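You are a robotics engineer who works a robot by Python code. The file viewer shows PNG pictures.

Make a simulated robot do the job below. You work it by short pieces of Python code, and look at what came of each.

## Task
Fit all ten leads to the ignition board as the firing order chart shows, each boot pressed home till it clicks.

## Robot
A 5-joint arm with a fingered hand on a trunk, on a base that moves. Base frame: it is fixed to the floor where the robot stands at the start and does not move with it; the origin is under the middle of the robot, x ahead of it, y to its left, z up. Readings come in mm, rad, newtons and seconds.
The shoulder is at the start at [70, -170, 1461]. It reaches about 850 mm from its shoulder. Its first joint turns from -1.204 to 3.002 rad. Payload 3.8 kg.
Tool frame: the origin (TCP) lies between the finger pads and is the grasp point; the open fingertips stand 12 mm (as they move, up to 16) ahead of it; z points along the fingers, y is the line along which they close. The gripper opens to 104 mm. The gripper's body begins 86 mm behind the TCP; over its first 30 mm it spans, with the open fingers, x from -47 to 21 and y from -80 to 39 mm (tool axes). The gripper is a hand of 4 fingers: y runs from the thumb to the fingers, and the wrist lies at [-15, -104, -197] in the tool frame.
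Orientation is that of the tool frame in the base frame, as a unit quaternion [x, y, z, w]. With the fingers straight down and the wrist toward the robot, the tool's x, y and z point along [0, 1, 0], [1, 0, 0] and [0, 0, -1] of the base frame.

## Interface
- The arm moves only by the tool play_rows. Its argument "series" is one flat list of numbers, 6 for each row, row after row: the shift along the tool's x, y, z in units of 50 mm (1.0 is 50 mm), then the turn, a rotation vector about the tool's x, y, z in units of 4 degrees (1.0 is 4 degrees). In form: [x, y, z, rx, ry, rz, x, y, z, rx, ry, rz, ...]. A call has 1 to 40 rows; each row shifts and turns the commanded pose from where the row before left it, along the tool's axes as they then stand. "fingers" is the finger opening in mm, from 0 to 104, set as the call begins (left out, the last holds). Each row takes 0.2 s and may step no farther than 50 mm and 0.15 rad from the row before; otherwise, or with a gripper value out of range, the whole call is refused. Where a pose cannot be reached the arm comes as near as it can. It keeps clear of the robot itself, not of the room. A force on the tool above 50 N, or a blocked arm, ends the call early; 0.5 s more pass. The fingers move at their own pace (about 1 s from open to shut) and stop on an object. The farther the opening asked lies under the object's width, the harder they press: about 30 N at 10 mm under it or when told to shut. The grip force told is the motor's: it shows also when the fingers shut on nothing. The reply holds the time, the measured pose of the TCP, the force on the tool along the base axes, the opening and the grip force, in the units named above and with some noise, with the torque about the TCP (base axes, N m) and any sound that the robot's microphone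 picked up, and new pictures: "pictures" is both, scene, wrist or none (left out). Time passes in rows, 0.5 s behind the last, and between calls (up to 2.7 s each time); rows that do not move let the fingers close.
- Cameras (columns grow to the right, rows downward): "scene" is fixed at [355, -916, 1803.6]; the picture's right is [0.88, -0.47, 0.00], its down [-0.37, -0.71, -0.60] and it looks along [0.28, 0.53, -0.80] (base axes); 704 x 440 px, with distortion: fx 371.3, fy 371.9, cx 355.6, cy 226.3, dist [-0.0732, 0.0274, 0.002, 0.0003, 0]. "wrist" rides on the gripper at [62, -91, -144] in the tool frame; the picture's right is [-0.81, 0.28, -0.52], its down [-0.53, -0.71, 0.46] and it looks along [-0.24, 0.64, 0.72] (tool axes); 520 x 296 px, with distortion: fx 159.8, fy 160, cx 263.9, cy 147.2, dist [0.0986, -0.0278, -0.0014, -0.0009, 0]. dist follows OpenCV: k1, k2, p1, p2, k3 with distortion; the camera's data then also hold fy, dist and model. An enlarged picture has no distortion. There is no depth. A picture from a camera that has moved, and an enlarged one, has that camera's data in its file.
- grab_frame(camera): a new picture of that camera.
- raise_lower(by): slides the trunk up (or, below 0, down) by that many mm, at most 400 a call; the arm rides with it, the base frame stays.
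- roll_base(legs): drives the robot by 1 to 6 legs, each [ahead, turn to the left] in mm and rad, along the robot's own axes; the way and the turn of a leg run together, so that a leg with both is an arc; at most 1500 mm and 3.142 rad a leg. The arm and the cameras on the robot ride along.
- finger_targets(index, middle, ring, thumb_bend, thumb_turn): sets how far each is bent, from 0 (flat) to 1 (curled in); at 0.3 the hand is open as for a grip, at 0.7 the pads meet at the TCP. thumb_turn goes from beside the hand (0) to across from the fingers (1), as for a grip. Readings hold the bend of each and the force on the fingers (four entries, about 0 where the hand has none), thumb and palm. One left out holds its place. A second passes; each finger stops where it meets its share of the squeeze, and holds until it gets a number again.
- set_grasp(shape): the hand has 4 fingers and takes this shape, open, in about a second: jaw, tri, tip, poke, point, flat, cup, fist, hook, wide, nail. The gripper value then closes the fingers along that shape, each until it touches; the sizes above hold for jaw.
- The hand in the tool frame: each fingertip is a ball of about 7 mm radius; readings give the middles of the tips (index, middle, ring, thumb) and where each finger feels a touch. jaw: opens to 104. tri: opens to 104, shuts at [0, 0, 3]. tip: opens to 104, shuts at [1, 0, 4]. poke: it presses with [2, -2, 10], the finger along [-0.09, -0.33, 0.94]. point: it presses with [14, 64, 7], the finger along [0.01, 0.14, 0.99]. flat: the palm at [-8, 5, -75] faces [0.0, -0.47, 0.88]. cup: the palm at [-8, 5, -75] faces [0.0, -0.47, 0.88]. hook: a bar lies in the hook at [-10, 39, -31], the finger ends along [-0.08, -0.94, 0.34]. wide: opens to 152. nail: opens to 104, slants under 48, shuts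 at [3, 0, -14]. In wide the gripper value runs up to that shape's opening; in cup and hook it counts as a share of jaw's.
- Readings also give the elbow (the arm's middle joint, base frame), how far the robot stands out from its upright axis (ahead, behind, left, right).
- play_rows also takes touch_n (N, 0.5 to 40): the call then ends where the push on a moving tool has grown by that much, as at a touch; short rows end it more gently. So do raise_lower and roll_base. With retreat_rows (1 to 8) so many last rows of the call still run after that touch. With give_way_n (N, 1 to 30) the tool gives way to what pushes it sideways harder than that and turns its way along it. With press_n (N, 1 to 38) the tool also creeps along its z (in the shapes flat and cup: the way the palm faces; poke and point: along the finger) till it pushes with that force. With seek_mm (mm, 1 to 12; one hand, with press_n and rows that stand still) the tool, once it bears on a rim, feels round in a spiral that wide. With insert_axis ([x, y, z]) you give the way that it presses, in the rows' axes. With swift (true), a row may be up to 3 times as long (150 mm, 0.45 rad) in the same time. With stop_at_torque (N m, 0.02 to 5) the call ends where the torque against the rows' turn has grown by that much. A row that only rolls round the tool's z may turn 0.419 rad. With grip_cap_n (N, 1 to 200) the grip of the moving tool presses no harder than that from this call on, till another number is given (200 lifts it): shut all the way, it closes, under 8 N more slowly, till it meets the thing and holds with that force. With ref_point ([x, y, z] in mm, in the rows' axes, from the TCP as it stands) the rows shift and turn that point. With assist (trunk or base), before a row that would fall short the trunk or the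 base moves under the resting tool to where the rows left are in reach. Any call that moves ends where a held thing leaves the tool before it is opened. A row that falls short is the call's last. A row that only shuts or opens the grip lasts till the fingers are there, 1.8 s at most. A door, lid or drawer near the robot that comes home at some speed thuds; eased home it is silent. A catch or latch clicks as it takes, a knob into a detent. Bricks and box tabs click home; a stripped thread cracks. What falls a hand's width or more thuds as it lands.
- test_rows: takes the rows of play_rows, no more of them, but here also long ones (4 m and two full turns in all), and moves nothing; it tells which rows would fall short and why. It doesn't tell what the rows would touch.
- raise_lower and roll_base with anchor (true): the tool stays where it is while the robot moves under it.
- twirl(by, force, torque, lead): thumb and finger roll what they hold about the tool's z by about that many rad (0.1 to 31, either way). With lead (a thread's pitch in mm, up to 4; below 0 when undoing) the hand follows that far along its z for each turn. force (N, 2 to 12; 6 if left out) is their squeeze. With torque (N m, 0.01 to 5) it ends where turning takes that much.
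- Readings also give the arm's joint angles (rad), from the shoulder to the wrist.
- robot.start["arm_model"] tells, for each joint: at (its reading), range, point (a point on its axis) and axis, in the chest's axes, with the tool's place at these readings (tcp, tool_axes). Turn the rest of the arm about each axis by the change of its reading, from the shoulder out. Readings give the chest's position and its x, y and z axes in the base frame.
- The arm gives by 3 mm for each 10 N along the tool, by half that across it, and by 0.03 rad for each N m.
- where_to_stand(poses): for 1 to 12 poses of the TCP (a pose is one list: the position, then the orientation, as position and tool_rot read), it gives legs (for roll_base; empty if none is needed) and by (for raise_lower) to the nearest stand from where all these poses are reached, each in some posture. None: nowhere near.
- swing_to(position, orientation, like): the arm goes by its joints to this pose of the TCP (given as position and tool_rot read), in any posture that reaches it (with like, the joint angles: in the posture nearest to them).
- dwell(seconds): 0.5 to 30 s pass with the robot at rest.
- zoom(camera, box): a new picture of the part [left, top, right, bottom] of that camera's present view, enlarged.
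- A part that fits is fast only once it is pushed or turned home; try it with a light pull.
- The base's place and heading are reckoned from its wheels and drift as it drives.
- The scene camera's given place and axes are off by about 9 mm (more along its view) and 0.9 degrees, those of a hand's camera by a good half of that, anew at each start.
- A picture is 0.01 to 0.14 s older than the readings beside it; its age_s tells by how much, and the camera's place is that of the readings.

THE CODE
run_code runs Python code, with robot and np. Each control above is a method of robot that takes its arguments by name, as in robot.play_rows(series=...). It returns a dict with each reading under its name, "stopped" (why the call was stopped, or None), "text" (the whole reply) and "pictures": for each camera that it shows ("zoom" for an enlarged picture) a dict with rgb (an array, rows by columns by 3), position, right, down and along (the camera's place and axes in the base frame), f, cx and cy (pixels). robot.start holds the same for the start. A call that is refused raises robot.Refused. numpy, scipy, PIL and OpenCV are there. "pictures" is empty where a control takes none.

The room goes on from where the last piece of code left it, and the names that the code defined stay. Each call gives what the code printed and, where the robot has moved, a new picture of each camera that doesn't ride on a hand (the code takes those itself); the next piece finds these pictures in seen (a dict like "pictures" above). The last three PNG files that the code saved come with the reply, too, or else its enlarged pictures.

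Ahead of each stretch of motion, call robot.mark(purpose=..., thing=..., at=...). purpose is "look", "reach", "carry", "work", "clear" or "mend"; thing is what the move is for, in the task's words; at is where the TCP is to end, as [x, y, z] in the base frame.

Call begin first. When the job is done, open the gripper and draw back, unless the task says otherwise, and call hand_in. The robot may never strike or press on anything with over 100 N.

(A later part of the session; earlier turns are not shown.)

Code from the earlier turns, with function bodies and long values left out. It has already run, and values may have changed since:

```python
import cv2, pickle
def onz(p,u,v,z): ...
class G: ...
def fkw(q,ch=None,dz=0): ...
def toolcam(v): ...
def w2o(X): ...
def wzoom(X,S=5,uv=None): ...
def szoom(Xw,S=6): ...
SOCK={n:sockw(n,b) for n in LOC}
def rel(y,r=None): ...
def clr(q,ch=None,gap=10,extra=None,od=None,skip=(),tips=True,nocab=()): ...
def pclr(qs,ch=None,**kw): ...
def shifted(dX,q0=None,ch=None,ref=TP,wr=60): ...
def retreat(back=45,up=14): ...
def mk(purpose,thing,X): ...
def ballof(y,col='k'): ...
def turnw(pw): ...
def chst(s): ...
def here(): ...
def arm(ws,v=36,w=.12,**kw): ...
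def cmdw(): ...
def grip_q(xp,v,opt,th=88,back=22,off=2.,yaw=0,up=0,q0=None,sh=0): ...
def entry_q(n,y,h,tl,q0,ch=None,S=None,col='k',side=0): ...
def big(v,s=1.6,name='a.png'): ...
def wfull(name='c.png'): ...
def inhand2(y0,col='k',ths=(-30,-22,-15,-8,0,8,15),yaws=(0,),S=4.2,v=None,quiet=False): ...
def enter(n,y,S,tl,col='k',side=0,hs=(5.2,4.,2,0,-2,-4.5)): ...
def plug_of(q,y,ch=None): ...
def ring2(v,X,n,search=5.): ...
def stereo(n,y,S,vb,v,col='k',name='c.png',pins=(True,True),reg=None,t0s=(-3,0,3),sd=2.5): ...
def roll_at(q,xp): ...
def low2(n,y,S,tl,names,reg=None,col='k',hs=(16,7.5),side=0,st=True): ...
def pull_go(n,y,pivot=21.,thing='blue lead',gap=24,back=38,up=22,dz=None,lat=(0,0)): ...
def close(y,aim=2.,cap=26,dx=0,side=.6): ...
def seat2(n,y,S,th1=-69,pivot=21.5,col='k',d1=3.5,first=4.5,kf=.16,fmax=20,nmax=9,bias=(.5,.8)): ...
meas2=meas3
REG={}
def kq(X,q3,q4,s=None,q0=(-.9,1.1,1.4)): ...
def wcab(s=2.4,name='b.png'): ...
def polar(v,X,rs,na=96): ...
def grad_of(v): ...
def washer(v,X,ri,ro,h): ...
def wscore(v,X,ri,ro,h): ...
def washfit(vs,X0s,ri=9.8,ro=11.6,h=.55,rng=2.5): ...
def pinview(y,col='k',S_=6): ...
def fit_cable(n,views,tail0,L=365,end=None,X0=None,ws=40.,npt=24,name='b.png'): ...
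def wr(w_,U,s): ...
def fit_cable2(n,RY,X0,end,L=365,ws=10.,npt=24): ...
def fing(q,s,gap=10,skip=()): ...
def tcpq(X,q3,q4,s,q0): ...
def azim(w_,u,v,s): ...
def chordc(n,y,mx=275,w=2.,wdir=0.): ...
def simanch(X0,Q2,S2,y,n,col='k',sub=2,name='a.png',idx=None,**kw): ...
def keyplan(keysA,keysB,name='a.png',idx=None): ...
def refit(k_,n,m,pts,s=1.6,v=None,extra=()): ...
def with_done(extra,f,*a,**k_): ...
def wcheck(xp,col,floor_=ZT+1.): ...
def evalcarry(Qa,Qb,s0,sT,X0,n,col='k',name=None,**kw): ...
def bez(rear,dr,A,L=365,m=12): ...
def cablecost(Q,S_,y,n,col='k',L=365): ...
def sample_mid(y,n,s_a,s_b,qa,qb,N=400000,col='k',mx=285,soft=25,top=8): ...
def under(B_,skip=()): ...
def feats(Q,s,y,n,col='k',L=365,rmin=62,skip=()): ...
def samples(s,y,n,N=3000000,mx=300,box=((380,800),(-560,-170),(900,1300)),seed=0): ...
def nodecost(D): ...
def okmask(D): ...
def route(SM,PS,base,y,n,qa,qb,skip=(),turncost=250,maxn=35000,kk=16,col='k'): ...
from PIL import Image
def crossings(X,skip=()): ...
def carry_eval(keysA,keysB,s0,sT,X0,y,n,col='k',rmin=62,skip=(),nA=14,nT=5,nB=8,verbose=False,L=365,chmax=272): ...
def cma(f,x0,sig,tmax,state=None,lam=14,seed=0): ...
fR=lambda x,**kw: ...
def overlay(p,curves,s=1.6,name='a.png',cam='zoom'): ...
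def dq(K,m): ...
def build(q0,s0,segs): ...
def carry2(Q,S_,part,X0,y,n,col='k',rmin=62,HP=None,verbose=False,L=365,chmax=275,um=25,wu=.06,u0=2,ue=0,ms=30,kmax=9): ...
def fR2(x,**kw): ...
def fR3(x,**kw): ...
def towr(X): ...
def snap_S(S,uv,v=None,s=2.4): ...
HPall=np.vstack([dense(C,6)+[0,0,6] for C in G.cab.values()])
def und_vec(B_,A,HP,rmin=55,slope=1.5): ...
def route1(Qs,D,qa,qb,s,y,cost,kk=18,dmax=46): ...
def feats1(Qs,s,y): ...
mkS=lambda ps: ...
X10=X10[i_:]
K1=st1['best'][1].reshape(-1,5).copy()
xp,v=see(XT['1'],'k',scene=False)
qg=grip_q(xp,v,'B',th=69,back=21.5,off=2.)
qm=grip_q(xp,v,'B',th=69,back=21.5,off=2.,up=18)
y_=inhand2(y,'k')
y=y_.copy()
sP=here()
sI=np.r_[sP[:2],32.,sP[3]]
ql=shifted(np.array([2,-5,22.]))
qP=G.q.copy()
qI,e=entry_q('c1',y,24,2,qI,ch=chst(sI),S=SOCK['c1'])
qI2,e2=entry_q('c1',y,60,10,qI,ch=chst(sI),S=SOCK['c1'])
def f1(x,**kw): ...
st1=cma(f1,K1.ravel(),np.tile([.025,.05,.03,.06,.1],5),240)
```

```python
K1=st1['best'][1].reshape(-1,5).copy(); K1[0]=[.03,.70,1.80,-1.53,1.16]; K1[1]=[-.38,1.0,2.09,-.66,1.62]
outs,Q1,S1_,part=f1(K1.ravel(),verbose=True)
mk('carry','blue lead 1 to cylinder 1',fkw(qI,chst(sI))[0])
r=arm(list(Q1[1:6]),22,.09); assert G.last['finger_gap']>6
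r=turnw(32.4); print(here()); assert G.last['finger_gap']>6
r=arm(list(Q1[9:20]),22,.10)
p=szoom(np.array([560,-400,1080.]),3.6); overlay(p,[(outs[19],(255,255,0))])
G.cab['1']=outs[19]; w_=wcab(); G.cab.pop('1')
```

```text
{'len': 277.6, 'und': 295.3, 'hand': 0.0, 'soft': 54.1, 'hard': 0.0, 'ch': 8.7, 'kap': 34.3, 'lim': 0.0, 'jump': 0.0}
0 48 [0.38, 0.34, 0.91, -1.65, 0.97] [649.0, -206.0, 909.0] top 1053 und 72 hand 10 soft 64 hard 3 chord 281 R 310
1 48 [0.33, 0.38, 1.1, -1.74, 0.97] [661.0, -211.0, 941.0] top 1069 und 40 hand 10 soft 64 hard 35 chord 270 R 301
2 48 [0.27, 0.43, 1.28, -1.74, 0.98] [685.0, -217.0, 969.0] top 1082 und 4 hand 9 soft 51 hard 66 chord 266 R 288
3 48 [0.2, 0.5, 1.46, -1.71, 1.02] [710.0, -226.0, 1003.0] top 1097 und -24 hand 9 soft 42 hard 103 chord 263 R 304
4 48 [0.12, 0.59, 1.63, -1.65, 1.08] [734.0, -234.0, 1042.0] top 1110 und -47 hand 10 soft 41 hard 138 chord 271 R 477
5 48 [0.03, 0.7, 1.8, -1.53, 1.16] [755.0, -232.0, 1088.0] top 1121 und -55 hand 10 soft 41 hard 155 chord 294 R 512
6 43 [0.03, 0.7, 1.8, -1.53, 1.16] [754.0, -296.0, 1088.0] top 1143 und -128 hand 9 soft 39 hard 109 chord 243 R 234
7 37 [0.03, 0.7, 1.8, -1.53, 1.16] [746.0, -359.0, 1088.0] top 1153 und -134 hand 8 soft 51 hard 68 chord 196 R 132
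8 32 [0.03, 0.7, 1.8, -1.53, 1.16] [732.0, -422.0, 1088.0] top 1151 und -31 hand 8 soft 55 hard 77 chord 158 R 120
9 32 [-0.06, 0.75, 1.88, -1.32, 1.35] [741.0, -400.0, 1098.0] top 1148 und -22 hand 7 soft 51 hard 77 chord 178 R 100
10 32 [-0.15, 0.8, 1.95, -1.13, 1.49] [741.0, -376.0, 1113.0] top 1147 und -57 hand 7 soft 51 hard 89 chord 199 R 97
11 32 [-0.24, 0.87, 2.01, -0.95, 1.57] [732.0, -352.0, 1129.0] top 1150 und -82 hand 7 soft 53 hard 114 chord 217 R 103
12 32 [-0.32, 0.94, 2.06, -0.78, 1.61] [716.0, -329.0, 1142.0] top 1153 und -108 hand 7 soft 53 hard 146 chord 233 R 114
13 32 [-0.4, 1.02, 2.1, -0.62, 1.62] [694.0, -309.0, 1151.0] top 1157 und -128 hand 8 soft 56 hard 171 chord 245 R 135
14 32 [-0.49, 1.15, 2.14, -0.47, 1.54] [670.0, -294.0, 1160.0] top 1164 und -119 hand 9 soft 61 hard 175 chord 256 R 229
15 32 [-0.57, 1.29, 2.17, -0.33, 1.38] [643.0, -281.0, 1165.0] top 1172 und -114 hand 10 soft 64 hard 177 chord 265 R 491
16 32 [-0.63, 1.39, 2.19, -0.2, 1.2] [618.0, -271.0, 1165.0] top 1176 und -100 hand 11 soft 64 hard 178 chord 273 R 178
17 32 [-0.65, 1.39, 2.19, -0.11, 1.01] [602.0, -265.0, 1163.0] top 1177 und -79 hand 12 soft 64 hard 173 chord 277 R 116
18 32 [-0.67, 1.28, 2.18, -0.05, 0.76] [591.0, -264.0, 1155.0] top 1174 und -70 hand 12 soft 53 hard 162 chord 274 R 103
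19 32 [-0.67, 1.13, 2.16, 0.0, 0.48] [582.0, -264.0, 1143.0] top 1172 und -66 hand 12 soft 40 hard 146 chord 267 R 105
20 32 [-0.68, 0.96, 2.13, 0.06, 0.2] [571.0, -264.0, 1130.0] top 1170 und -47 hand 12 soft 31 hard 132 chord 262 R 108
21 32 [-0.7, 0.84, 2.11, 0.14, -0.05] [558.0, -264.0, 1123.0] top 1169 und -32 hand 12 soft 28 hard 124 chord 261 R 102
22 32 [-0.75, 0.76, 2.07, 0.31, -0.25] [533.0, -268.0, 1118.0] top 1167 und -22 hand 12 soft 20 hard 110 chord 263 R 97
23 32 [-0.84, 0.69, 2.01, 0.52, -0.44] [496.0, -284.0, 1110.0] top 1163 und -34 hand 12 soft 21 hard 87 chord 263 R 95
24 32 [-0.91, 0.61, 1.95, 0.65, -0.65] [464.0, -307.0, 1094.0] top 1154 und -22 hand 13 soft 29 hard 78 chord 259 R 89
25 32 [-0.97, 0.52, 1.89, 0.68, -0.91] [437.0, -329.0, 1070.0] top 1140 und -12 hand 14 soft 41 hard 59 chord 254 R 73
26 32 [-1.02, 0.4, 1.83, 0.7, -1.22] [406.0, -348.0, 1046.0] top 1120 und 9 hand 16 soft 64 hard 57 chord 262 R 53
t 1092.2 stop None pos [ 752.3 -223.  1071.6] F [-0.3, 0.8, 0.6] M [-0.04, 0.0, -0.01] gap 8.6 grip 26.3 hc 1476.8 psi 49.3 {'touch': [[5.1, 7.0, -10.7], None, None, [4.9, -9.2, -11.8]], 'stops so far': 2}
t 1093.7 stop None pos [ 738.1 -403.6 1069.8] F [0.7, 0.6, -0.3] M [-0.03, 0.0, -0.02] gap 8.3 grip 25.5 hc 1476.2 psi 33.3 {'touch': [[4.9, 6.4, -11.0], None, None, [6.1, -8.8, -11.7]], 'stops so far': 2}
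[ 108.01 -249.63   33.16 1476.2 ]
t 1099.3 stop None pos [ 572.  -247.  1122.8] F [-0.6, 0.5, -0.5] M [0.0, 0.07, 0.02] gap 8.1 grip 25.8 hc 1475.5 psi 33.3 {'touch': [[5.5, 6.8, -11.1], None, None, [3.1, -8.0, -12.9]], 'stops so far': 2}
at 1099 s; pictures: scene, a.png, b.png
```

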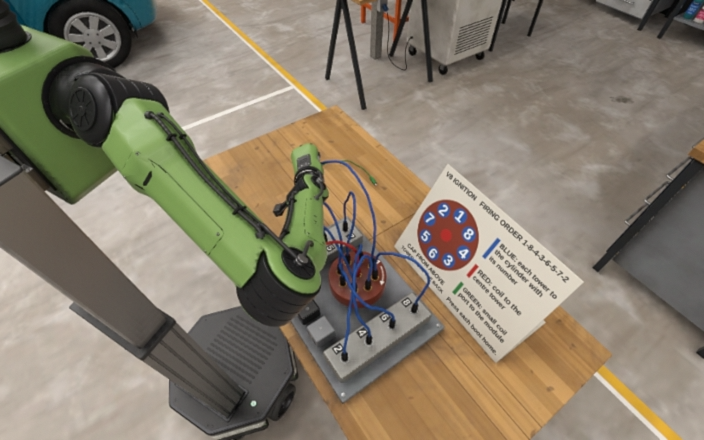

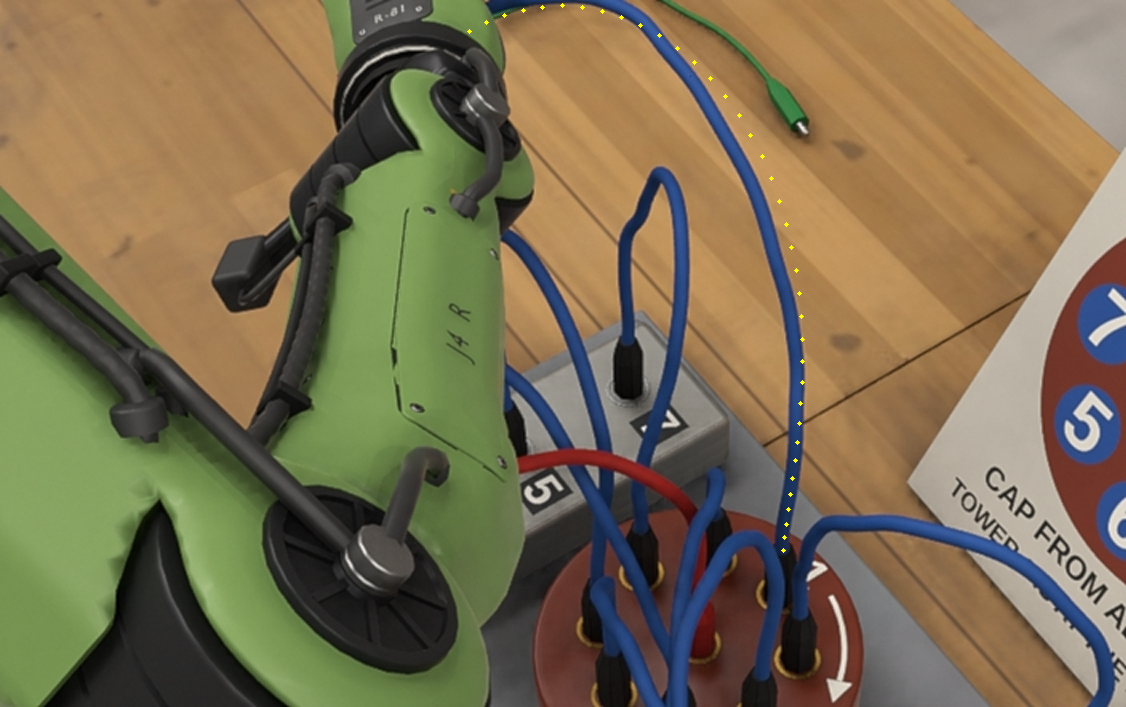

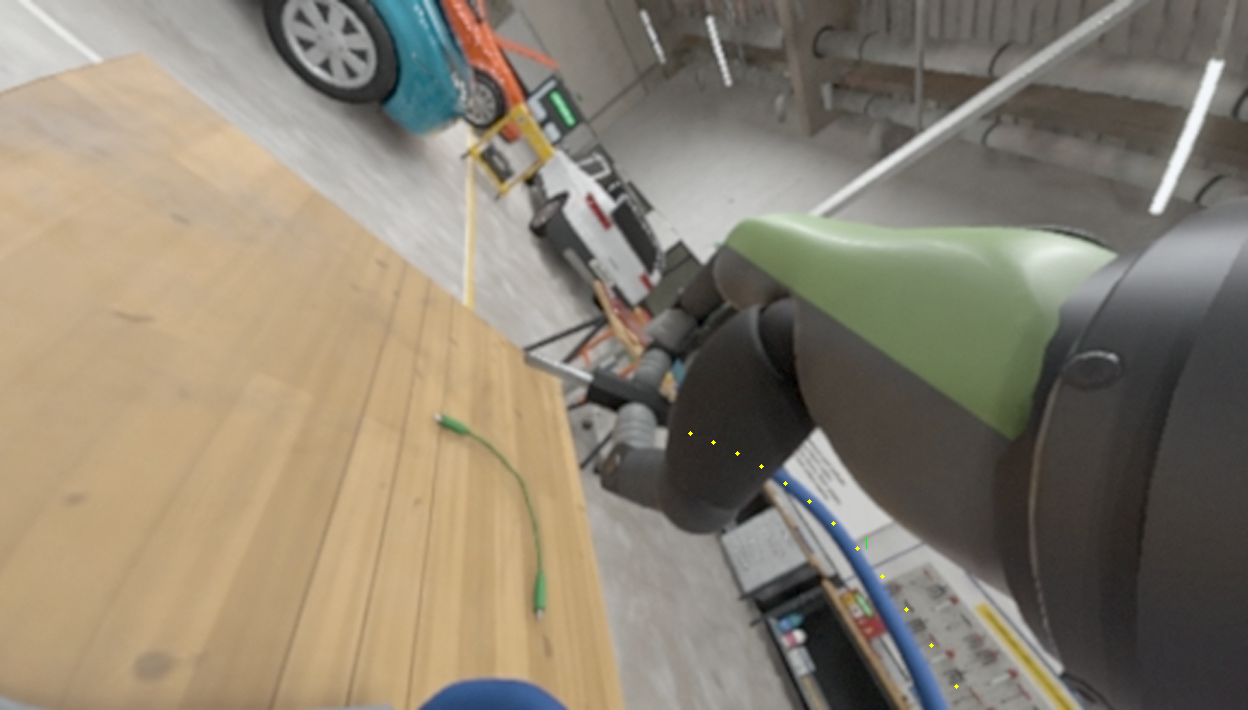

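```python
y_=inhand2(y,'k'); rel(y_)
r=arm(list(Q1[20:26]),18,.08)
p=szoom(np.array([530,-400,1040.]),3.8); overlay(p,[(outs[25],(255,255,0))],name='c.png')
y_=inhand2(y_,'k'); rel(y_); wfull('b.png')
```

```text
in hand [ 24.4  -1.6  -7.3 -77.4  -2.7  -9.8] ([72], 0.22)
   index back 21.7 boot outward by 1.8 side 11.7
   middle back 41.8 boot outward by 42.4 side -2.6
   thumb back 21.9 boot outward by 3.6 side -12.4
t 1102.6 stop None pos [ 444.7 -316.8 1052.9] F [0.7, -0.4, -0.4] M [-0.01, 0.02, -0.01] gap 8.1 grip 25.6 hc 1475.4 psi 33.3 {'touch': [[4.6, 7.4, -12.0], None, None, [3.3, -8.5, -13.3]], 'stops so far': 2}
in hand [ 24.2  -3.1 -10.4 -84.1  -5.2 -21.5] ([83], 0.18)
   index back 23.5 boot outward by 1.7 side 10.9
   middle back 36.1 boot outward by 43.8 side -2.3
   thumb back 20.4 boot outward by 3.2 side -11.6
at 1103 s; pictures: scene, c.png, a.png, b.png
```

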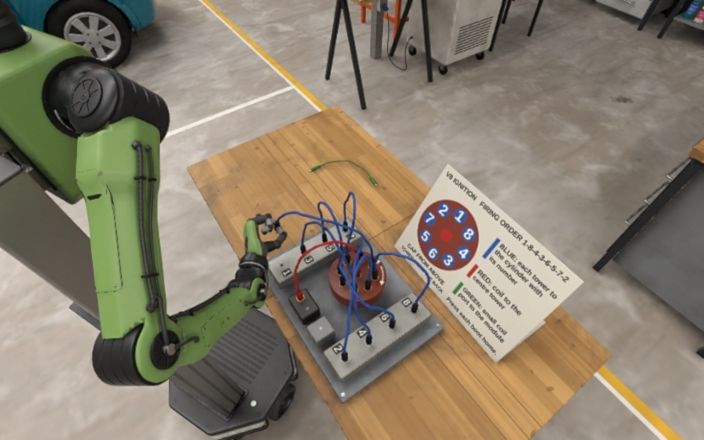

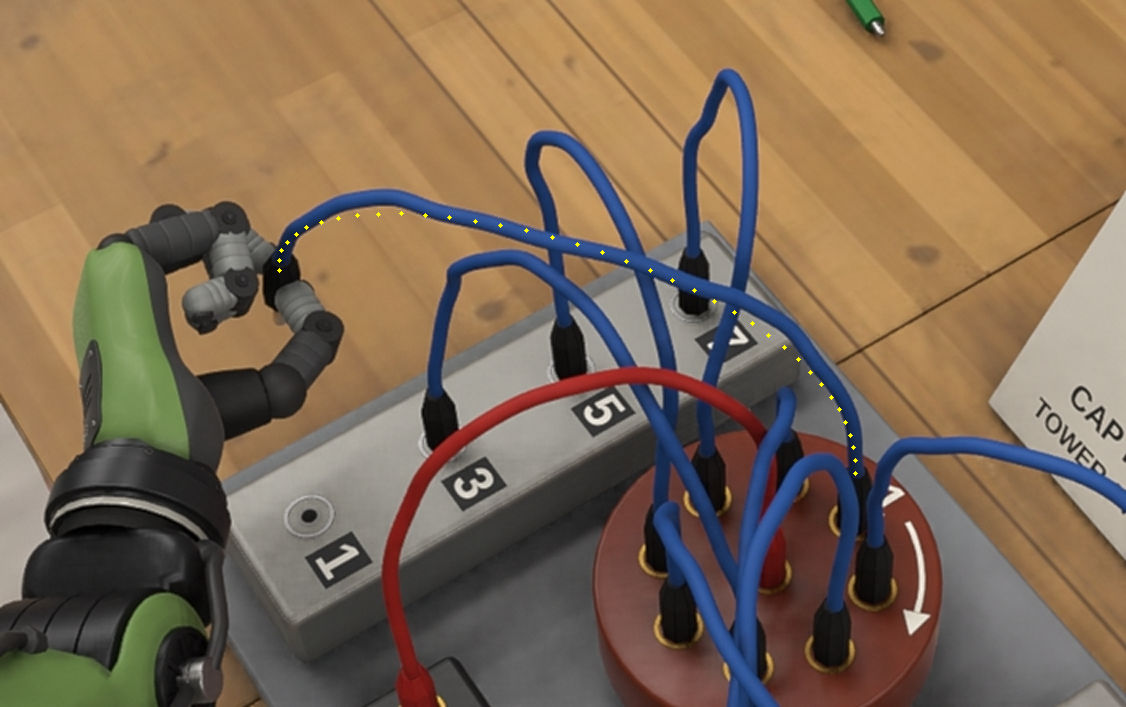

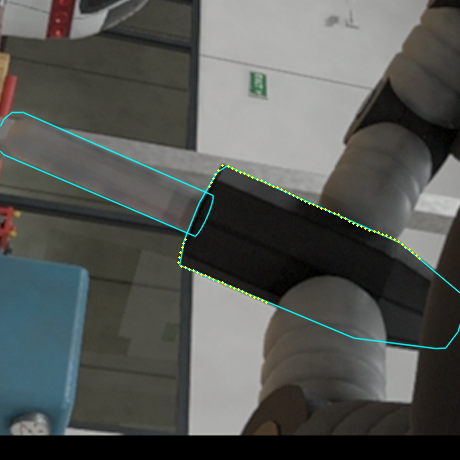

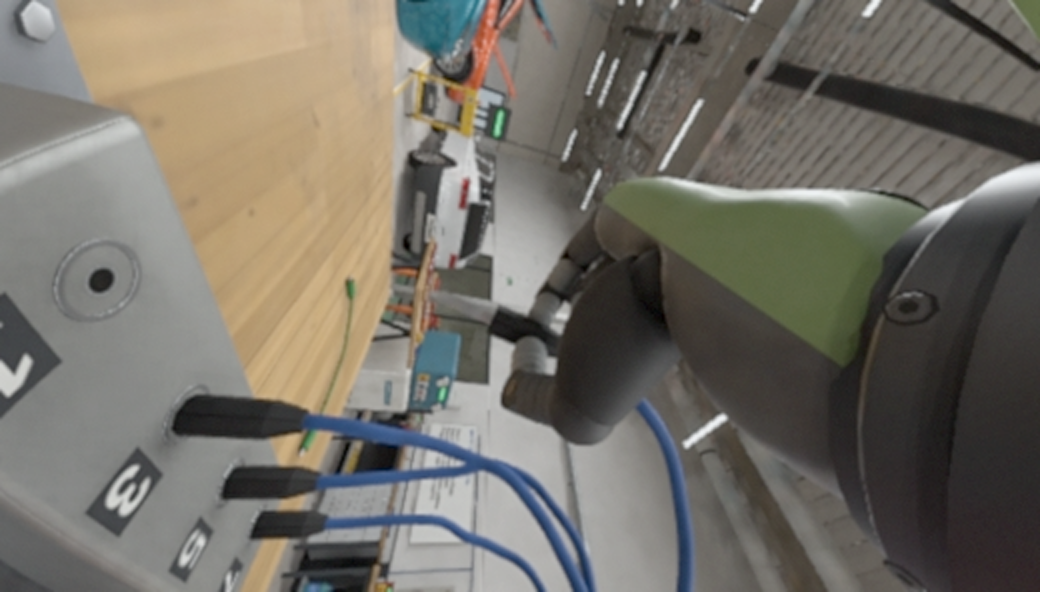

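```python
y=y_.copy(); y[5]=0
for tl in (0,-6,-12,-18):
    for h in (24,8,-4):
        q,e=entry_q('c1',y,h,tl,qI); print(tl,h,q.round(2),'e %.0f'%e,clr(q),'hp %.0f'%np.degrees(np.arcsin(-fkw(q)[1][2,2])))
for side in (0,-6):
    qH,e=entry_q('c1',y,24,-10,qI,side=side); Q,S_,part=build(G.q,here(),[('a',[qH],4)]); o=carry2(Q,S_,part,outs[25],y,'T1',rmin=55,HP=HPall,verbose=True)
```

```text
0 24 [-0.91  0.29  1.63  0.84 -1.26] e 5 ((61.6, 'idx3', 'bankL'), (64.2, 'th0', '3')) hp 6
0 8 [-0.87  0.26  1.56  0.87 -1.27] e 3 ((45.7, 'idx3', 'bankL'), (63.1, 'th0', '3')) hp 6
0 -4 [-0.84  0.23  1.5   0.89 -1.28] e 1 ((33.8, 'idx3', 'bankL'), (61.5, 'idx0', '3')) hp 6
-6 24 [-0.93  0.34  1.71  0.72 -1.16] e 6 ((59.7, 'th0', 'boot c3'), (59.0, 'th0', '3')) hp 12
-6 8 [-0.9   0.3   1.64  0.74 -1.18] e 4 ((46.6, 'th1', 'bankL'), (57.9, 'th0', '3')) hp 12
-6 -4 [-0.87  0.27  1.59  0.76 -1.19] e 2 ((34.6, 'th1', 'bankL'), (56.5, 'idx0', '3')) hp 12
-12 24 [-0.96  0.39  1.78  0.6  -1.07] e 7 ((54.7, 'th0', 'boot c3'), (53.7, 'th0', '3')) hp 18
-12 8 [-0.92  0.34  1.72  0.61 -1.09] e 5 ((45.8, 'th1', 'bankL'), (52.9, 'th0', '3')) hp 18
-12 -4 [-0.89  0.31  1.67  0.63 -1.1 ] e 3 ((33.8, 'th1', 'bankL'), (51.3, 'idx0', '3')) hp 18
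-18 24 [-0.97  0.44  1.84  0.48 -0.97] e 8 ((49.7, 'th0', 'boot c3'), (48.7, 'th0', '3')) hp 24
-18 8 [-0.93  0.39  1.78  0.49 -0.99] e 5 ((44.5, 'th1', 'bankL'), (47.9, 'idx0', '3')) hp 24
-18 -4 [-0.91  0.35  1.74  0.5  -1.  ] e 3 ((32.5, 'th1', 'bankL'), (46.1, 'idx0', '3')) hp 24
{'len': 16.8, 'und': 167.1, 'hand': 0.0, 'soft': 0.0, 'hard': 0.0, 'ch': 0.0, 'kap': 3.3, 'lim': 0.0, 'jump': 0.0}
0 33 [-0.97, 0.52, 1.89, 0.68, -0.91] [444.0, -320.0, 1069.0] top 1140 und -9 hand 21 soft 38 hard 64 chord 254 R 88
1 33 [-0.96, 0.48, 1.86, 0.67, -0.96] [442.0, -327.0, 1054.0] top 1134 und -6 hand 21 soft 40 hard 56 chord 247 R 99
2 33 [-0.96, 0.45, 1.82, 0.66, -1.01] [439.0, -333.0, 1039.0] top 1127 und -1 hand 21 soft 44 hard 50 chord 242 R 110
3 33 [-0.95, 0.41, 1.79, 0.65, -1.05] [434.0, -339.0, 1025.0] top 1119 und 5 hand 21 soft 50 hard 35 chord 239 R 119
4 33 [-0.95, 0.38, 1.75, 0.64, -1.1] [429.0, -345.0, 1010.0] top 1111 und 11 hand 21 soft 55 hard 21 chord 238 R 126
{'len': 18.1, 'und': 114.5, 'hand': 0.0, 'soft': 0.0, 'hard': 0.0, 'ch': 0.0, 'kap': 2.8, 'lim': 0.0, 'jump': 0.0}
0 33 [-0.97, 0.52, 1.89, 0.68, -0.91] [444.0, -320.0, 1069.0] top 1140 und -9 hand 21 soft 38 hard 64 chord 254 R 88
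1 33 [-0.96, 0.48, 1.83, 0.71, -0.94] [442.0, -329.0, 1054.0] top 1134 und -7 hand 21 soft 39 hard 55 chord 245 R 106
2 33 [-0.95, 0.45, 1.78, 0.73, -0.96] [439.0, -338.0, 1039.0] top 1128 und -4 hand 21 soft 45 hard 50 chord 239 R 126
3 33 [-0.93, 0.42, 1.72, 0.76, -0.99] [435.0, -345.0, 1024.0] top 1121 und -0 hand 20 soft 50 hard 35 chord 235 R 146
4 33 [-0.92, 0.38, 1.67, 0.78, -1.01] [429.0, -352.0, 1010.0] top 1114 und 4 hand 20 soft 55 hard 21 chord 234 R 165
at 1103 s; pictures: none, as the robot has not moved
```

```python
TL=-10; qH,e=entry_q('c1',y,22,TL,qI); r=arm([(G.q+qH)/2,qH],16,.08,still=1)
y_=inhand2(y,'k'); rel(y_)
y,S=meas2('c1',y_,['c1','c3'],'k'); print(S-w2o(SOCK['c1'])); big(G.vb,2.2,'b.png')
ys,Ss=stereo('c1',y,S,G.vb,G.v,'k')
```

```text
t 1104.2 stop None pos [ 431.8 -347.6  989.9] F [0.1, -0.4, -0.6] M [0.01, 0.02, 0.05] gap 8.0 grip 26.1 hc 1475.4 psi 33.3 {'touch': [[2.9, 5.7, -11.7], None, None, [2.9, -8.6, -14.0]], 'stops so far': 2}
in hand [ 23.9  -3.2 -10.  -81.8  -5.   -1.5] ([84], 0.18)
   index back 23.2 boot outward by 1.3 side 11.1
   middle back 37.5 boot outward by 42.9 side -2.3
   thumb back 20.9 boot outward by 2.3 side -11.7
board [ 0.1 -1.8  1.6  0.5 -6.8  1.3] [('c1', np.float64(0.36), np.float64(-0.9), 0.0), ('c3', np.float64(0.28), np.float64(-1.9), 0.1)]
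y [ 23.9  -3.   -9.7 -81.2  -4.6  -2.1] [84] 0.2 ball-S [ 2.3  2.3 20.7] dir [-0.13 -0.   -0.99] Sz 1.2
[-0.41  0.13  1.22]
stereo y [ 23.9  -1.5  -7.2 -75.3  -0.3 -17.9] t 1.0 [-0.2  0.3  0.2] [129, 87] 154 ball-S [ 6.1  6.  20.3] dir [-0.04  0.09 -1.  ]
at 1104 s; pictures: scene, a.png, b.png, c.png
```

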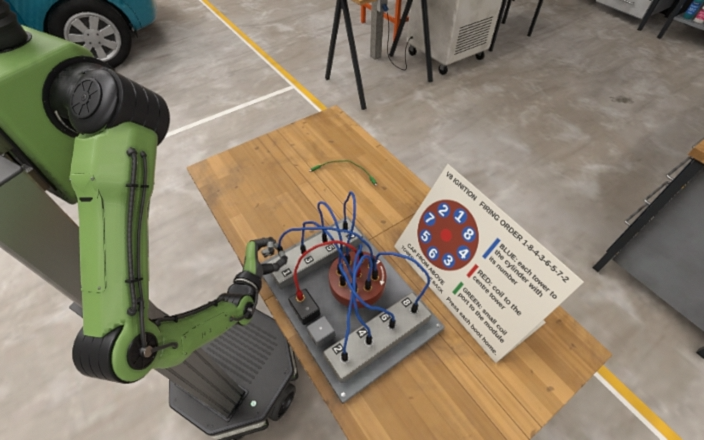

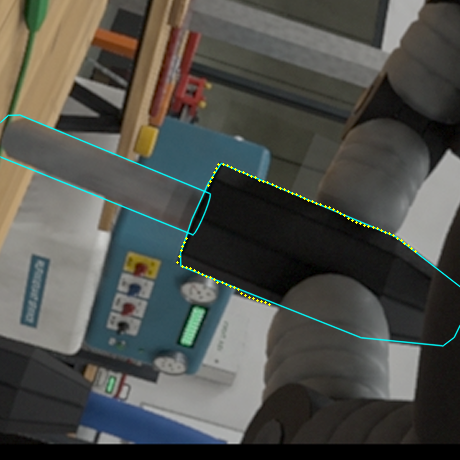

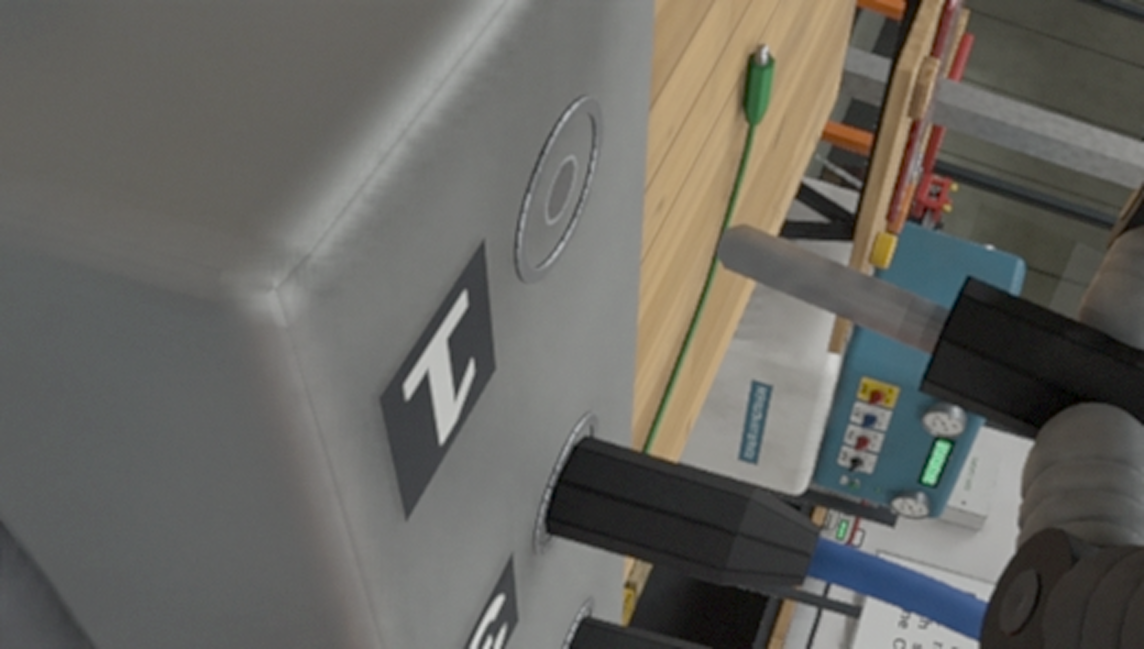

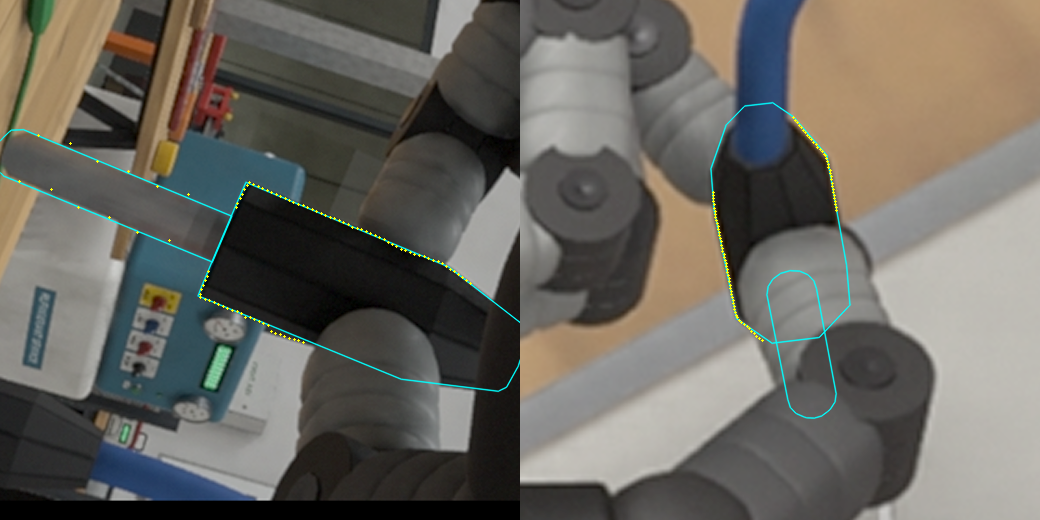

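```python
TL=-3; y,S=low2('c1',ys,Ss,TL,['c1','c3'],col='k')
```

```text
e 8 ((48.9, 'idx1', 'bankL'), (59.6, 'th0', '3'))
t 1105.6 stop None pos [ 426.7 -349.7  974. ] F [0.8, -1.3, 0.7] M [0.0, 0.04, -0.03] gap 8.0 grip 26.4 hc 1475.8 psi 33.3 {'touch': [[3.1, 5.8, -11.8], None, None, [3.5, -8.8, -13.9]], 'stops so far': 2}
board [-2.  -1.4  2.3  0.2 -1.9 -0.2] [('c1', np.float64(0.35), np.float64(-2.4), 0.0), ('c3', np.float64(0.29), np.float64(-0.6), 0.0)]
y [ 23.7  -1.2  -7.1 -75.4   0.  -15.2] [87] 0.03 ball-S [4.1 1.4 5.3] dir [-0.05 -0.   -1.  ] Sz 3.5
stereo y [ 23.6  -1.2  -7.  -74.8   0.4 -16.1] t 4.6 [-0.   0.1  0.1] [130, 88] 175 ball-S [ 1.2 -1.3  6.4] dir [-0.05  0.01 -1.  ]
at 1106 s; pictures: scene, a.png, b.png, c.png
```

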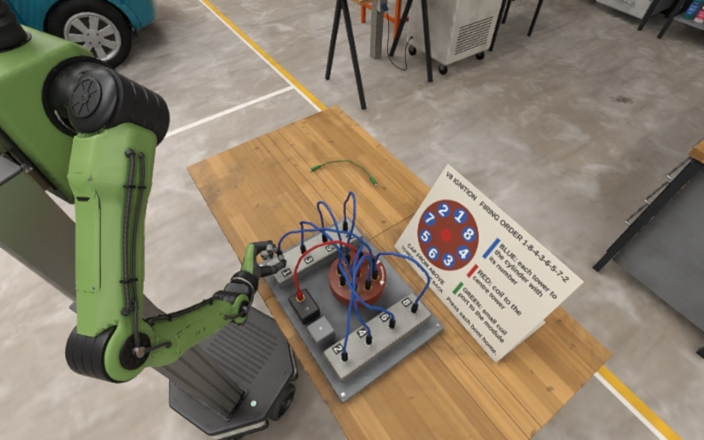

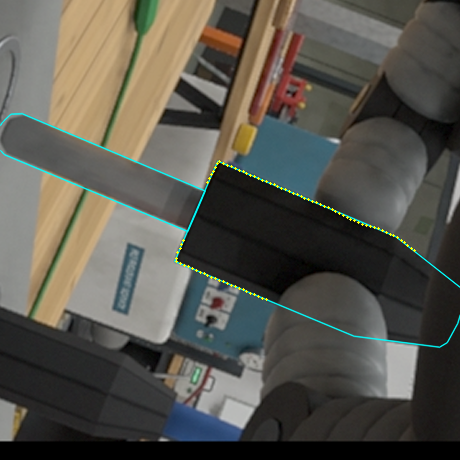

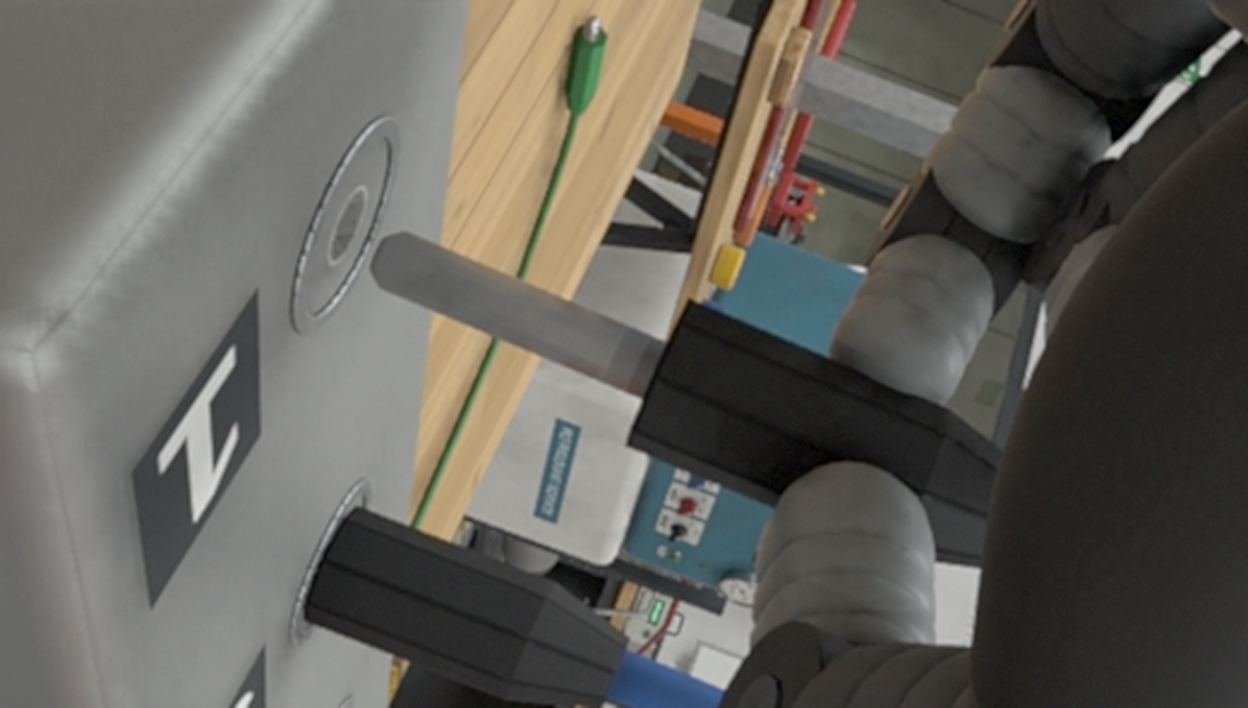

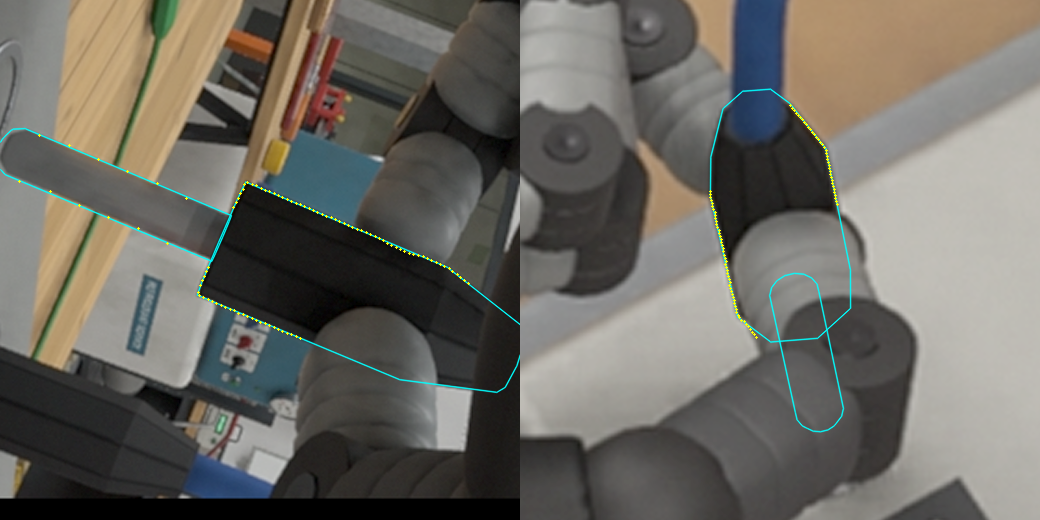

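```python
pm,Rm=cmdw(); v=G.v; pv,Rv=toolcam(v); S1=snap_S(S,(348.5,226)); bl,a=ballof(y,'k'); print((S1-S).round(2),(pm+Rm@bl-S1).round(1))
towr=lambda X:pv+Rv@(Rm.T@(X-pm))
v1=wzoom(towr(S1),6); v3=wzoom(towr(S1+w2o(SOCK['c3'])-w2o(SOCK['c1'])),6); p1,R1=toolcam(v1)
Bd,xb=washfit({'c1':v1,'c3':v3},{'c1':p1+R1@(Rm.T@(S1-pm)),'c3':toolcam(v3)[0]+toolcam(v3)[1]@(Rm.T@(S1+w2o(SOCK['c3'])-w2o(SOCK['c1'])-pm))})
Sw=pm+Rm@(R1.T@(Bd['c1']-p1)); print('wash-S1',(Sw-S1).round(1))
```

```text
[ 0.12 -0.05  0.21] [ 1.1 -1.2  6.2]
c1 [-0.08 -0.59  4.96] 0.369
c3 [ 0.28 -0.54  4.58] 0.298
pose [  6.2   5.1  -0.1   0.5  -4.2 -12.3] res [ 0.3  0.3 -0.4 -0.3 -0.3 -0.6 -0.1  0.1 -0.8 -1. ]
wash-S1 [ 2.8  2.6 -1.5]
at 1106 s; pictures: b.png
```

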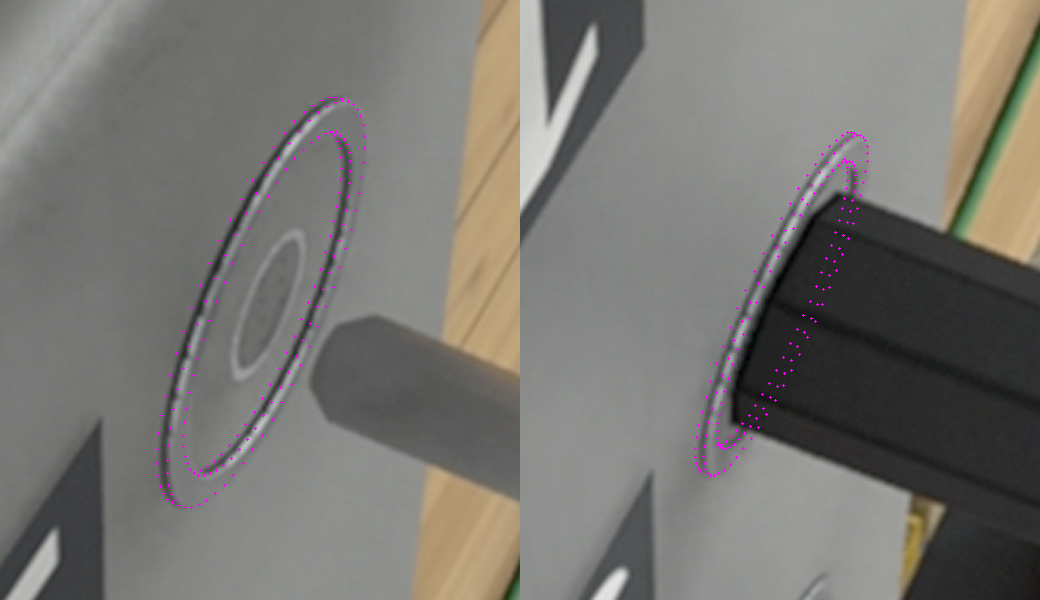

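```python
uv,_,s_=ring2(p,SOCK['c1'],'c1',2.); print(onz(p,uv[0],uv[1],SOCK['c1'][2]).round(1),REG['c1'].round(1))
S=S1+np.array([.3,.3,0])
mk('work','blue lead 1 into cylinder 1',S+[0,0,20])
r=enter('c1',y,S,TL,'k')
```

```text
[ 417.  -346.9  920.1] [ 417.  -345.9  920.1]
t 1107.2 stop None pos [ 426.7 -347.4  965.2] F [1.6, 1.2, 0.7] M [0.1, 0.03, 0.01] gap 8.2 grip 26.5 hc 1475.7 psi 33.3 {'touch': [[3.2, 6.0, -10.8], None, None, [2.0, -9.5, -14.3]], 'stops so far': 2}
ball-S [-0.   0.1 -4.6]
at 1107 s; pictures: scene, b.png
```

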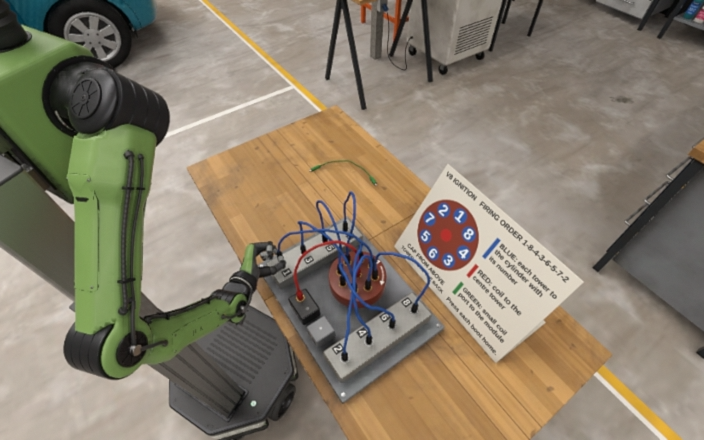

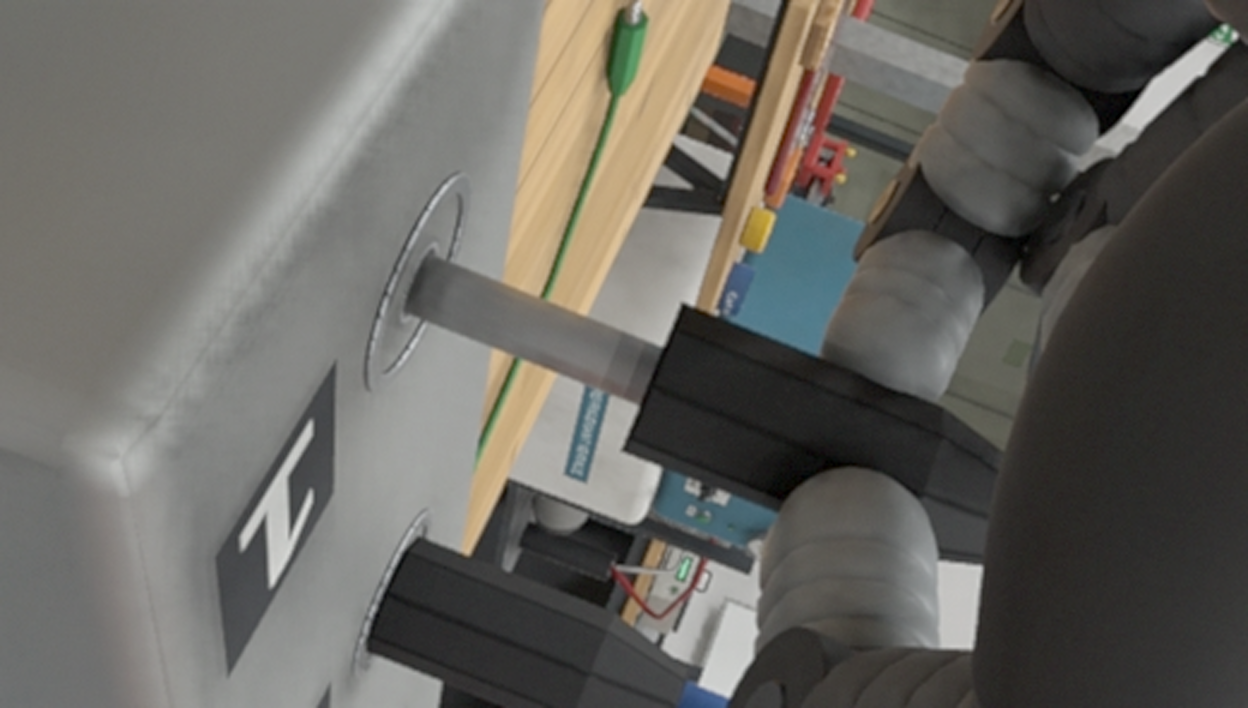

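```python
rel(y); S=S+np.array([1.,.8,0])
y2,r=seat2('c1',y,S,-70,21.6,'k')
```

```text
index back 20.5 boot outward by 1.6 side 11.4
   middle back 43.1 boot outward by 41.1 side -0.7
   thumb back 22.9 boot outward by 1.6 side -11.5
left 14.2 [ 1.58 -0.4   5.86] [0.07, 0.0, 0.01] None 
left 8.3 [0.76 0.41 5.77] [0.05, 0.04, 0.0] None 
left 2.4 [-0.3  -0.09 13.  ] [0.06, 0.15, -0.01] None 
left -0.5 [-0.96  1.18 14.87] [0.12, 0.14, -0.01] None 
left -2.7 [-1.99  2.28 14.44] [0.03, 0.19, -0.02] None 
left -5.0 [ 0.38  1.29 12.  ] [0.01, 0.14, -0.04] None 
left -8.3 [ 0.1   2.16 12.69] [0.04, 0.14, -0.04] None 
left -11.4 [-1.71  2.95 16.97] [0.09, 0.2, -0.05] snap 
lat [ 0.4 -5.3] [26.1, 0.0, 0.1, 0.0, 23.0, 0.0]
at 1116 s; pictures: scene, b.png
```

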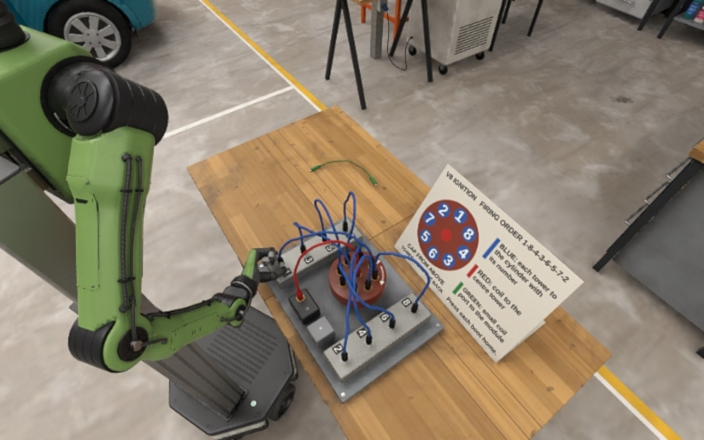

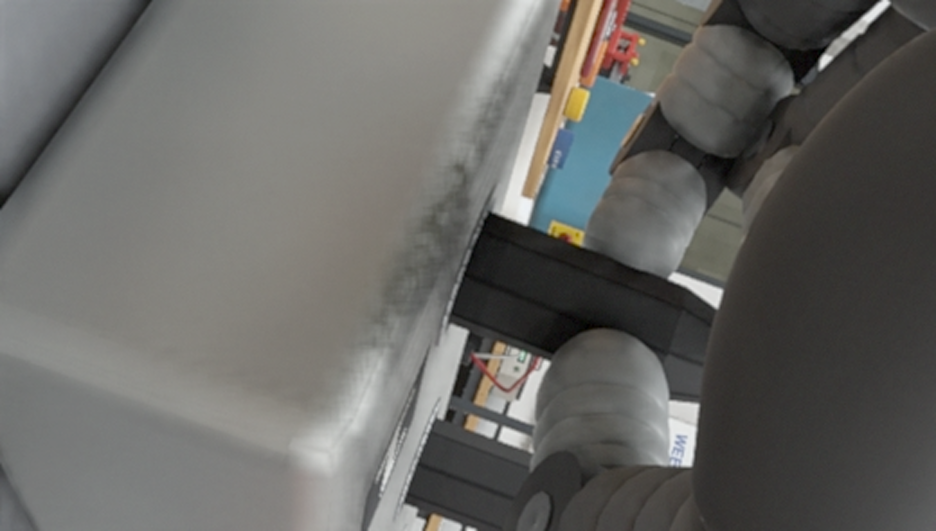

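```python
ws=retreat(40,16); print(np.round(ws,2),pclr(ws,gap=26))
ok=pull_go('c1',y2,21.6,'blue lead 1',dz=(-2.8,-5,-6.2),lat=(-.3,1.2),gap=26,back=40,up=16); print(ok)
p=szoom(np.array([520,-420,1020.]),3.6); Image.fromarray(cv2.resize(p['rgb'],None,fx=1.6,fy=1.6,interpolation=cv2.INTER_CUBIC)).save('a.png'); wfull()
```

```text
[[-0.91  0.24  1.65  0.56 -1.21]
 [-0.98  0.21  1.71  0.57 -1.24]] ((11.8, 'idx1', 'bankL', 0), (67.0, 'th1', 'r', 0))
t 1116.9 stop None pos [ 424.1 -350.8  937.9] F [-0.7, 4.7, 0.7] M [0.03, 0.0, -0.03] gap 8.2 grip 25.8 hc 1476.1 psi 33.3 {'mean force': [-0.52, 5.45, 0.02], 'touch': [[3.7, 7.0, -11.8], None, None, [2.6, -7.8, -14.6]], 'stops so far': 2}
t 1117.7 stop None pos [ 425.3 -351.   939.3] F [-1.5, 8.8, -5.3] M [0.04, -0.07, -0.06] gap 8.0 grip 25.7 hc 1476.1 psi 33.3 {'mean force': [-0.97, 6.61, -4.14], 'touch': [[3.4, 6.9, -10.9], None, None, [1.8, -8.4, -13.8]], 'stops so far': 2}
((9.6, 'th0', 'boot c1', 0), (66.7, 'th1', 'r', 0))
t 1121.9 stop None pos [ 384.  -355.   961.2] F [-0.4, 0.4, -0.6] M [-0.03, 0.02, 0.0] gap 27.1 grip 0.0 hc 1477.9 psi 33.3 {'stops so far': 2}
True
at 1122 s; pictures: scene, a.png, c.png
```

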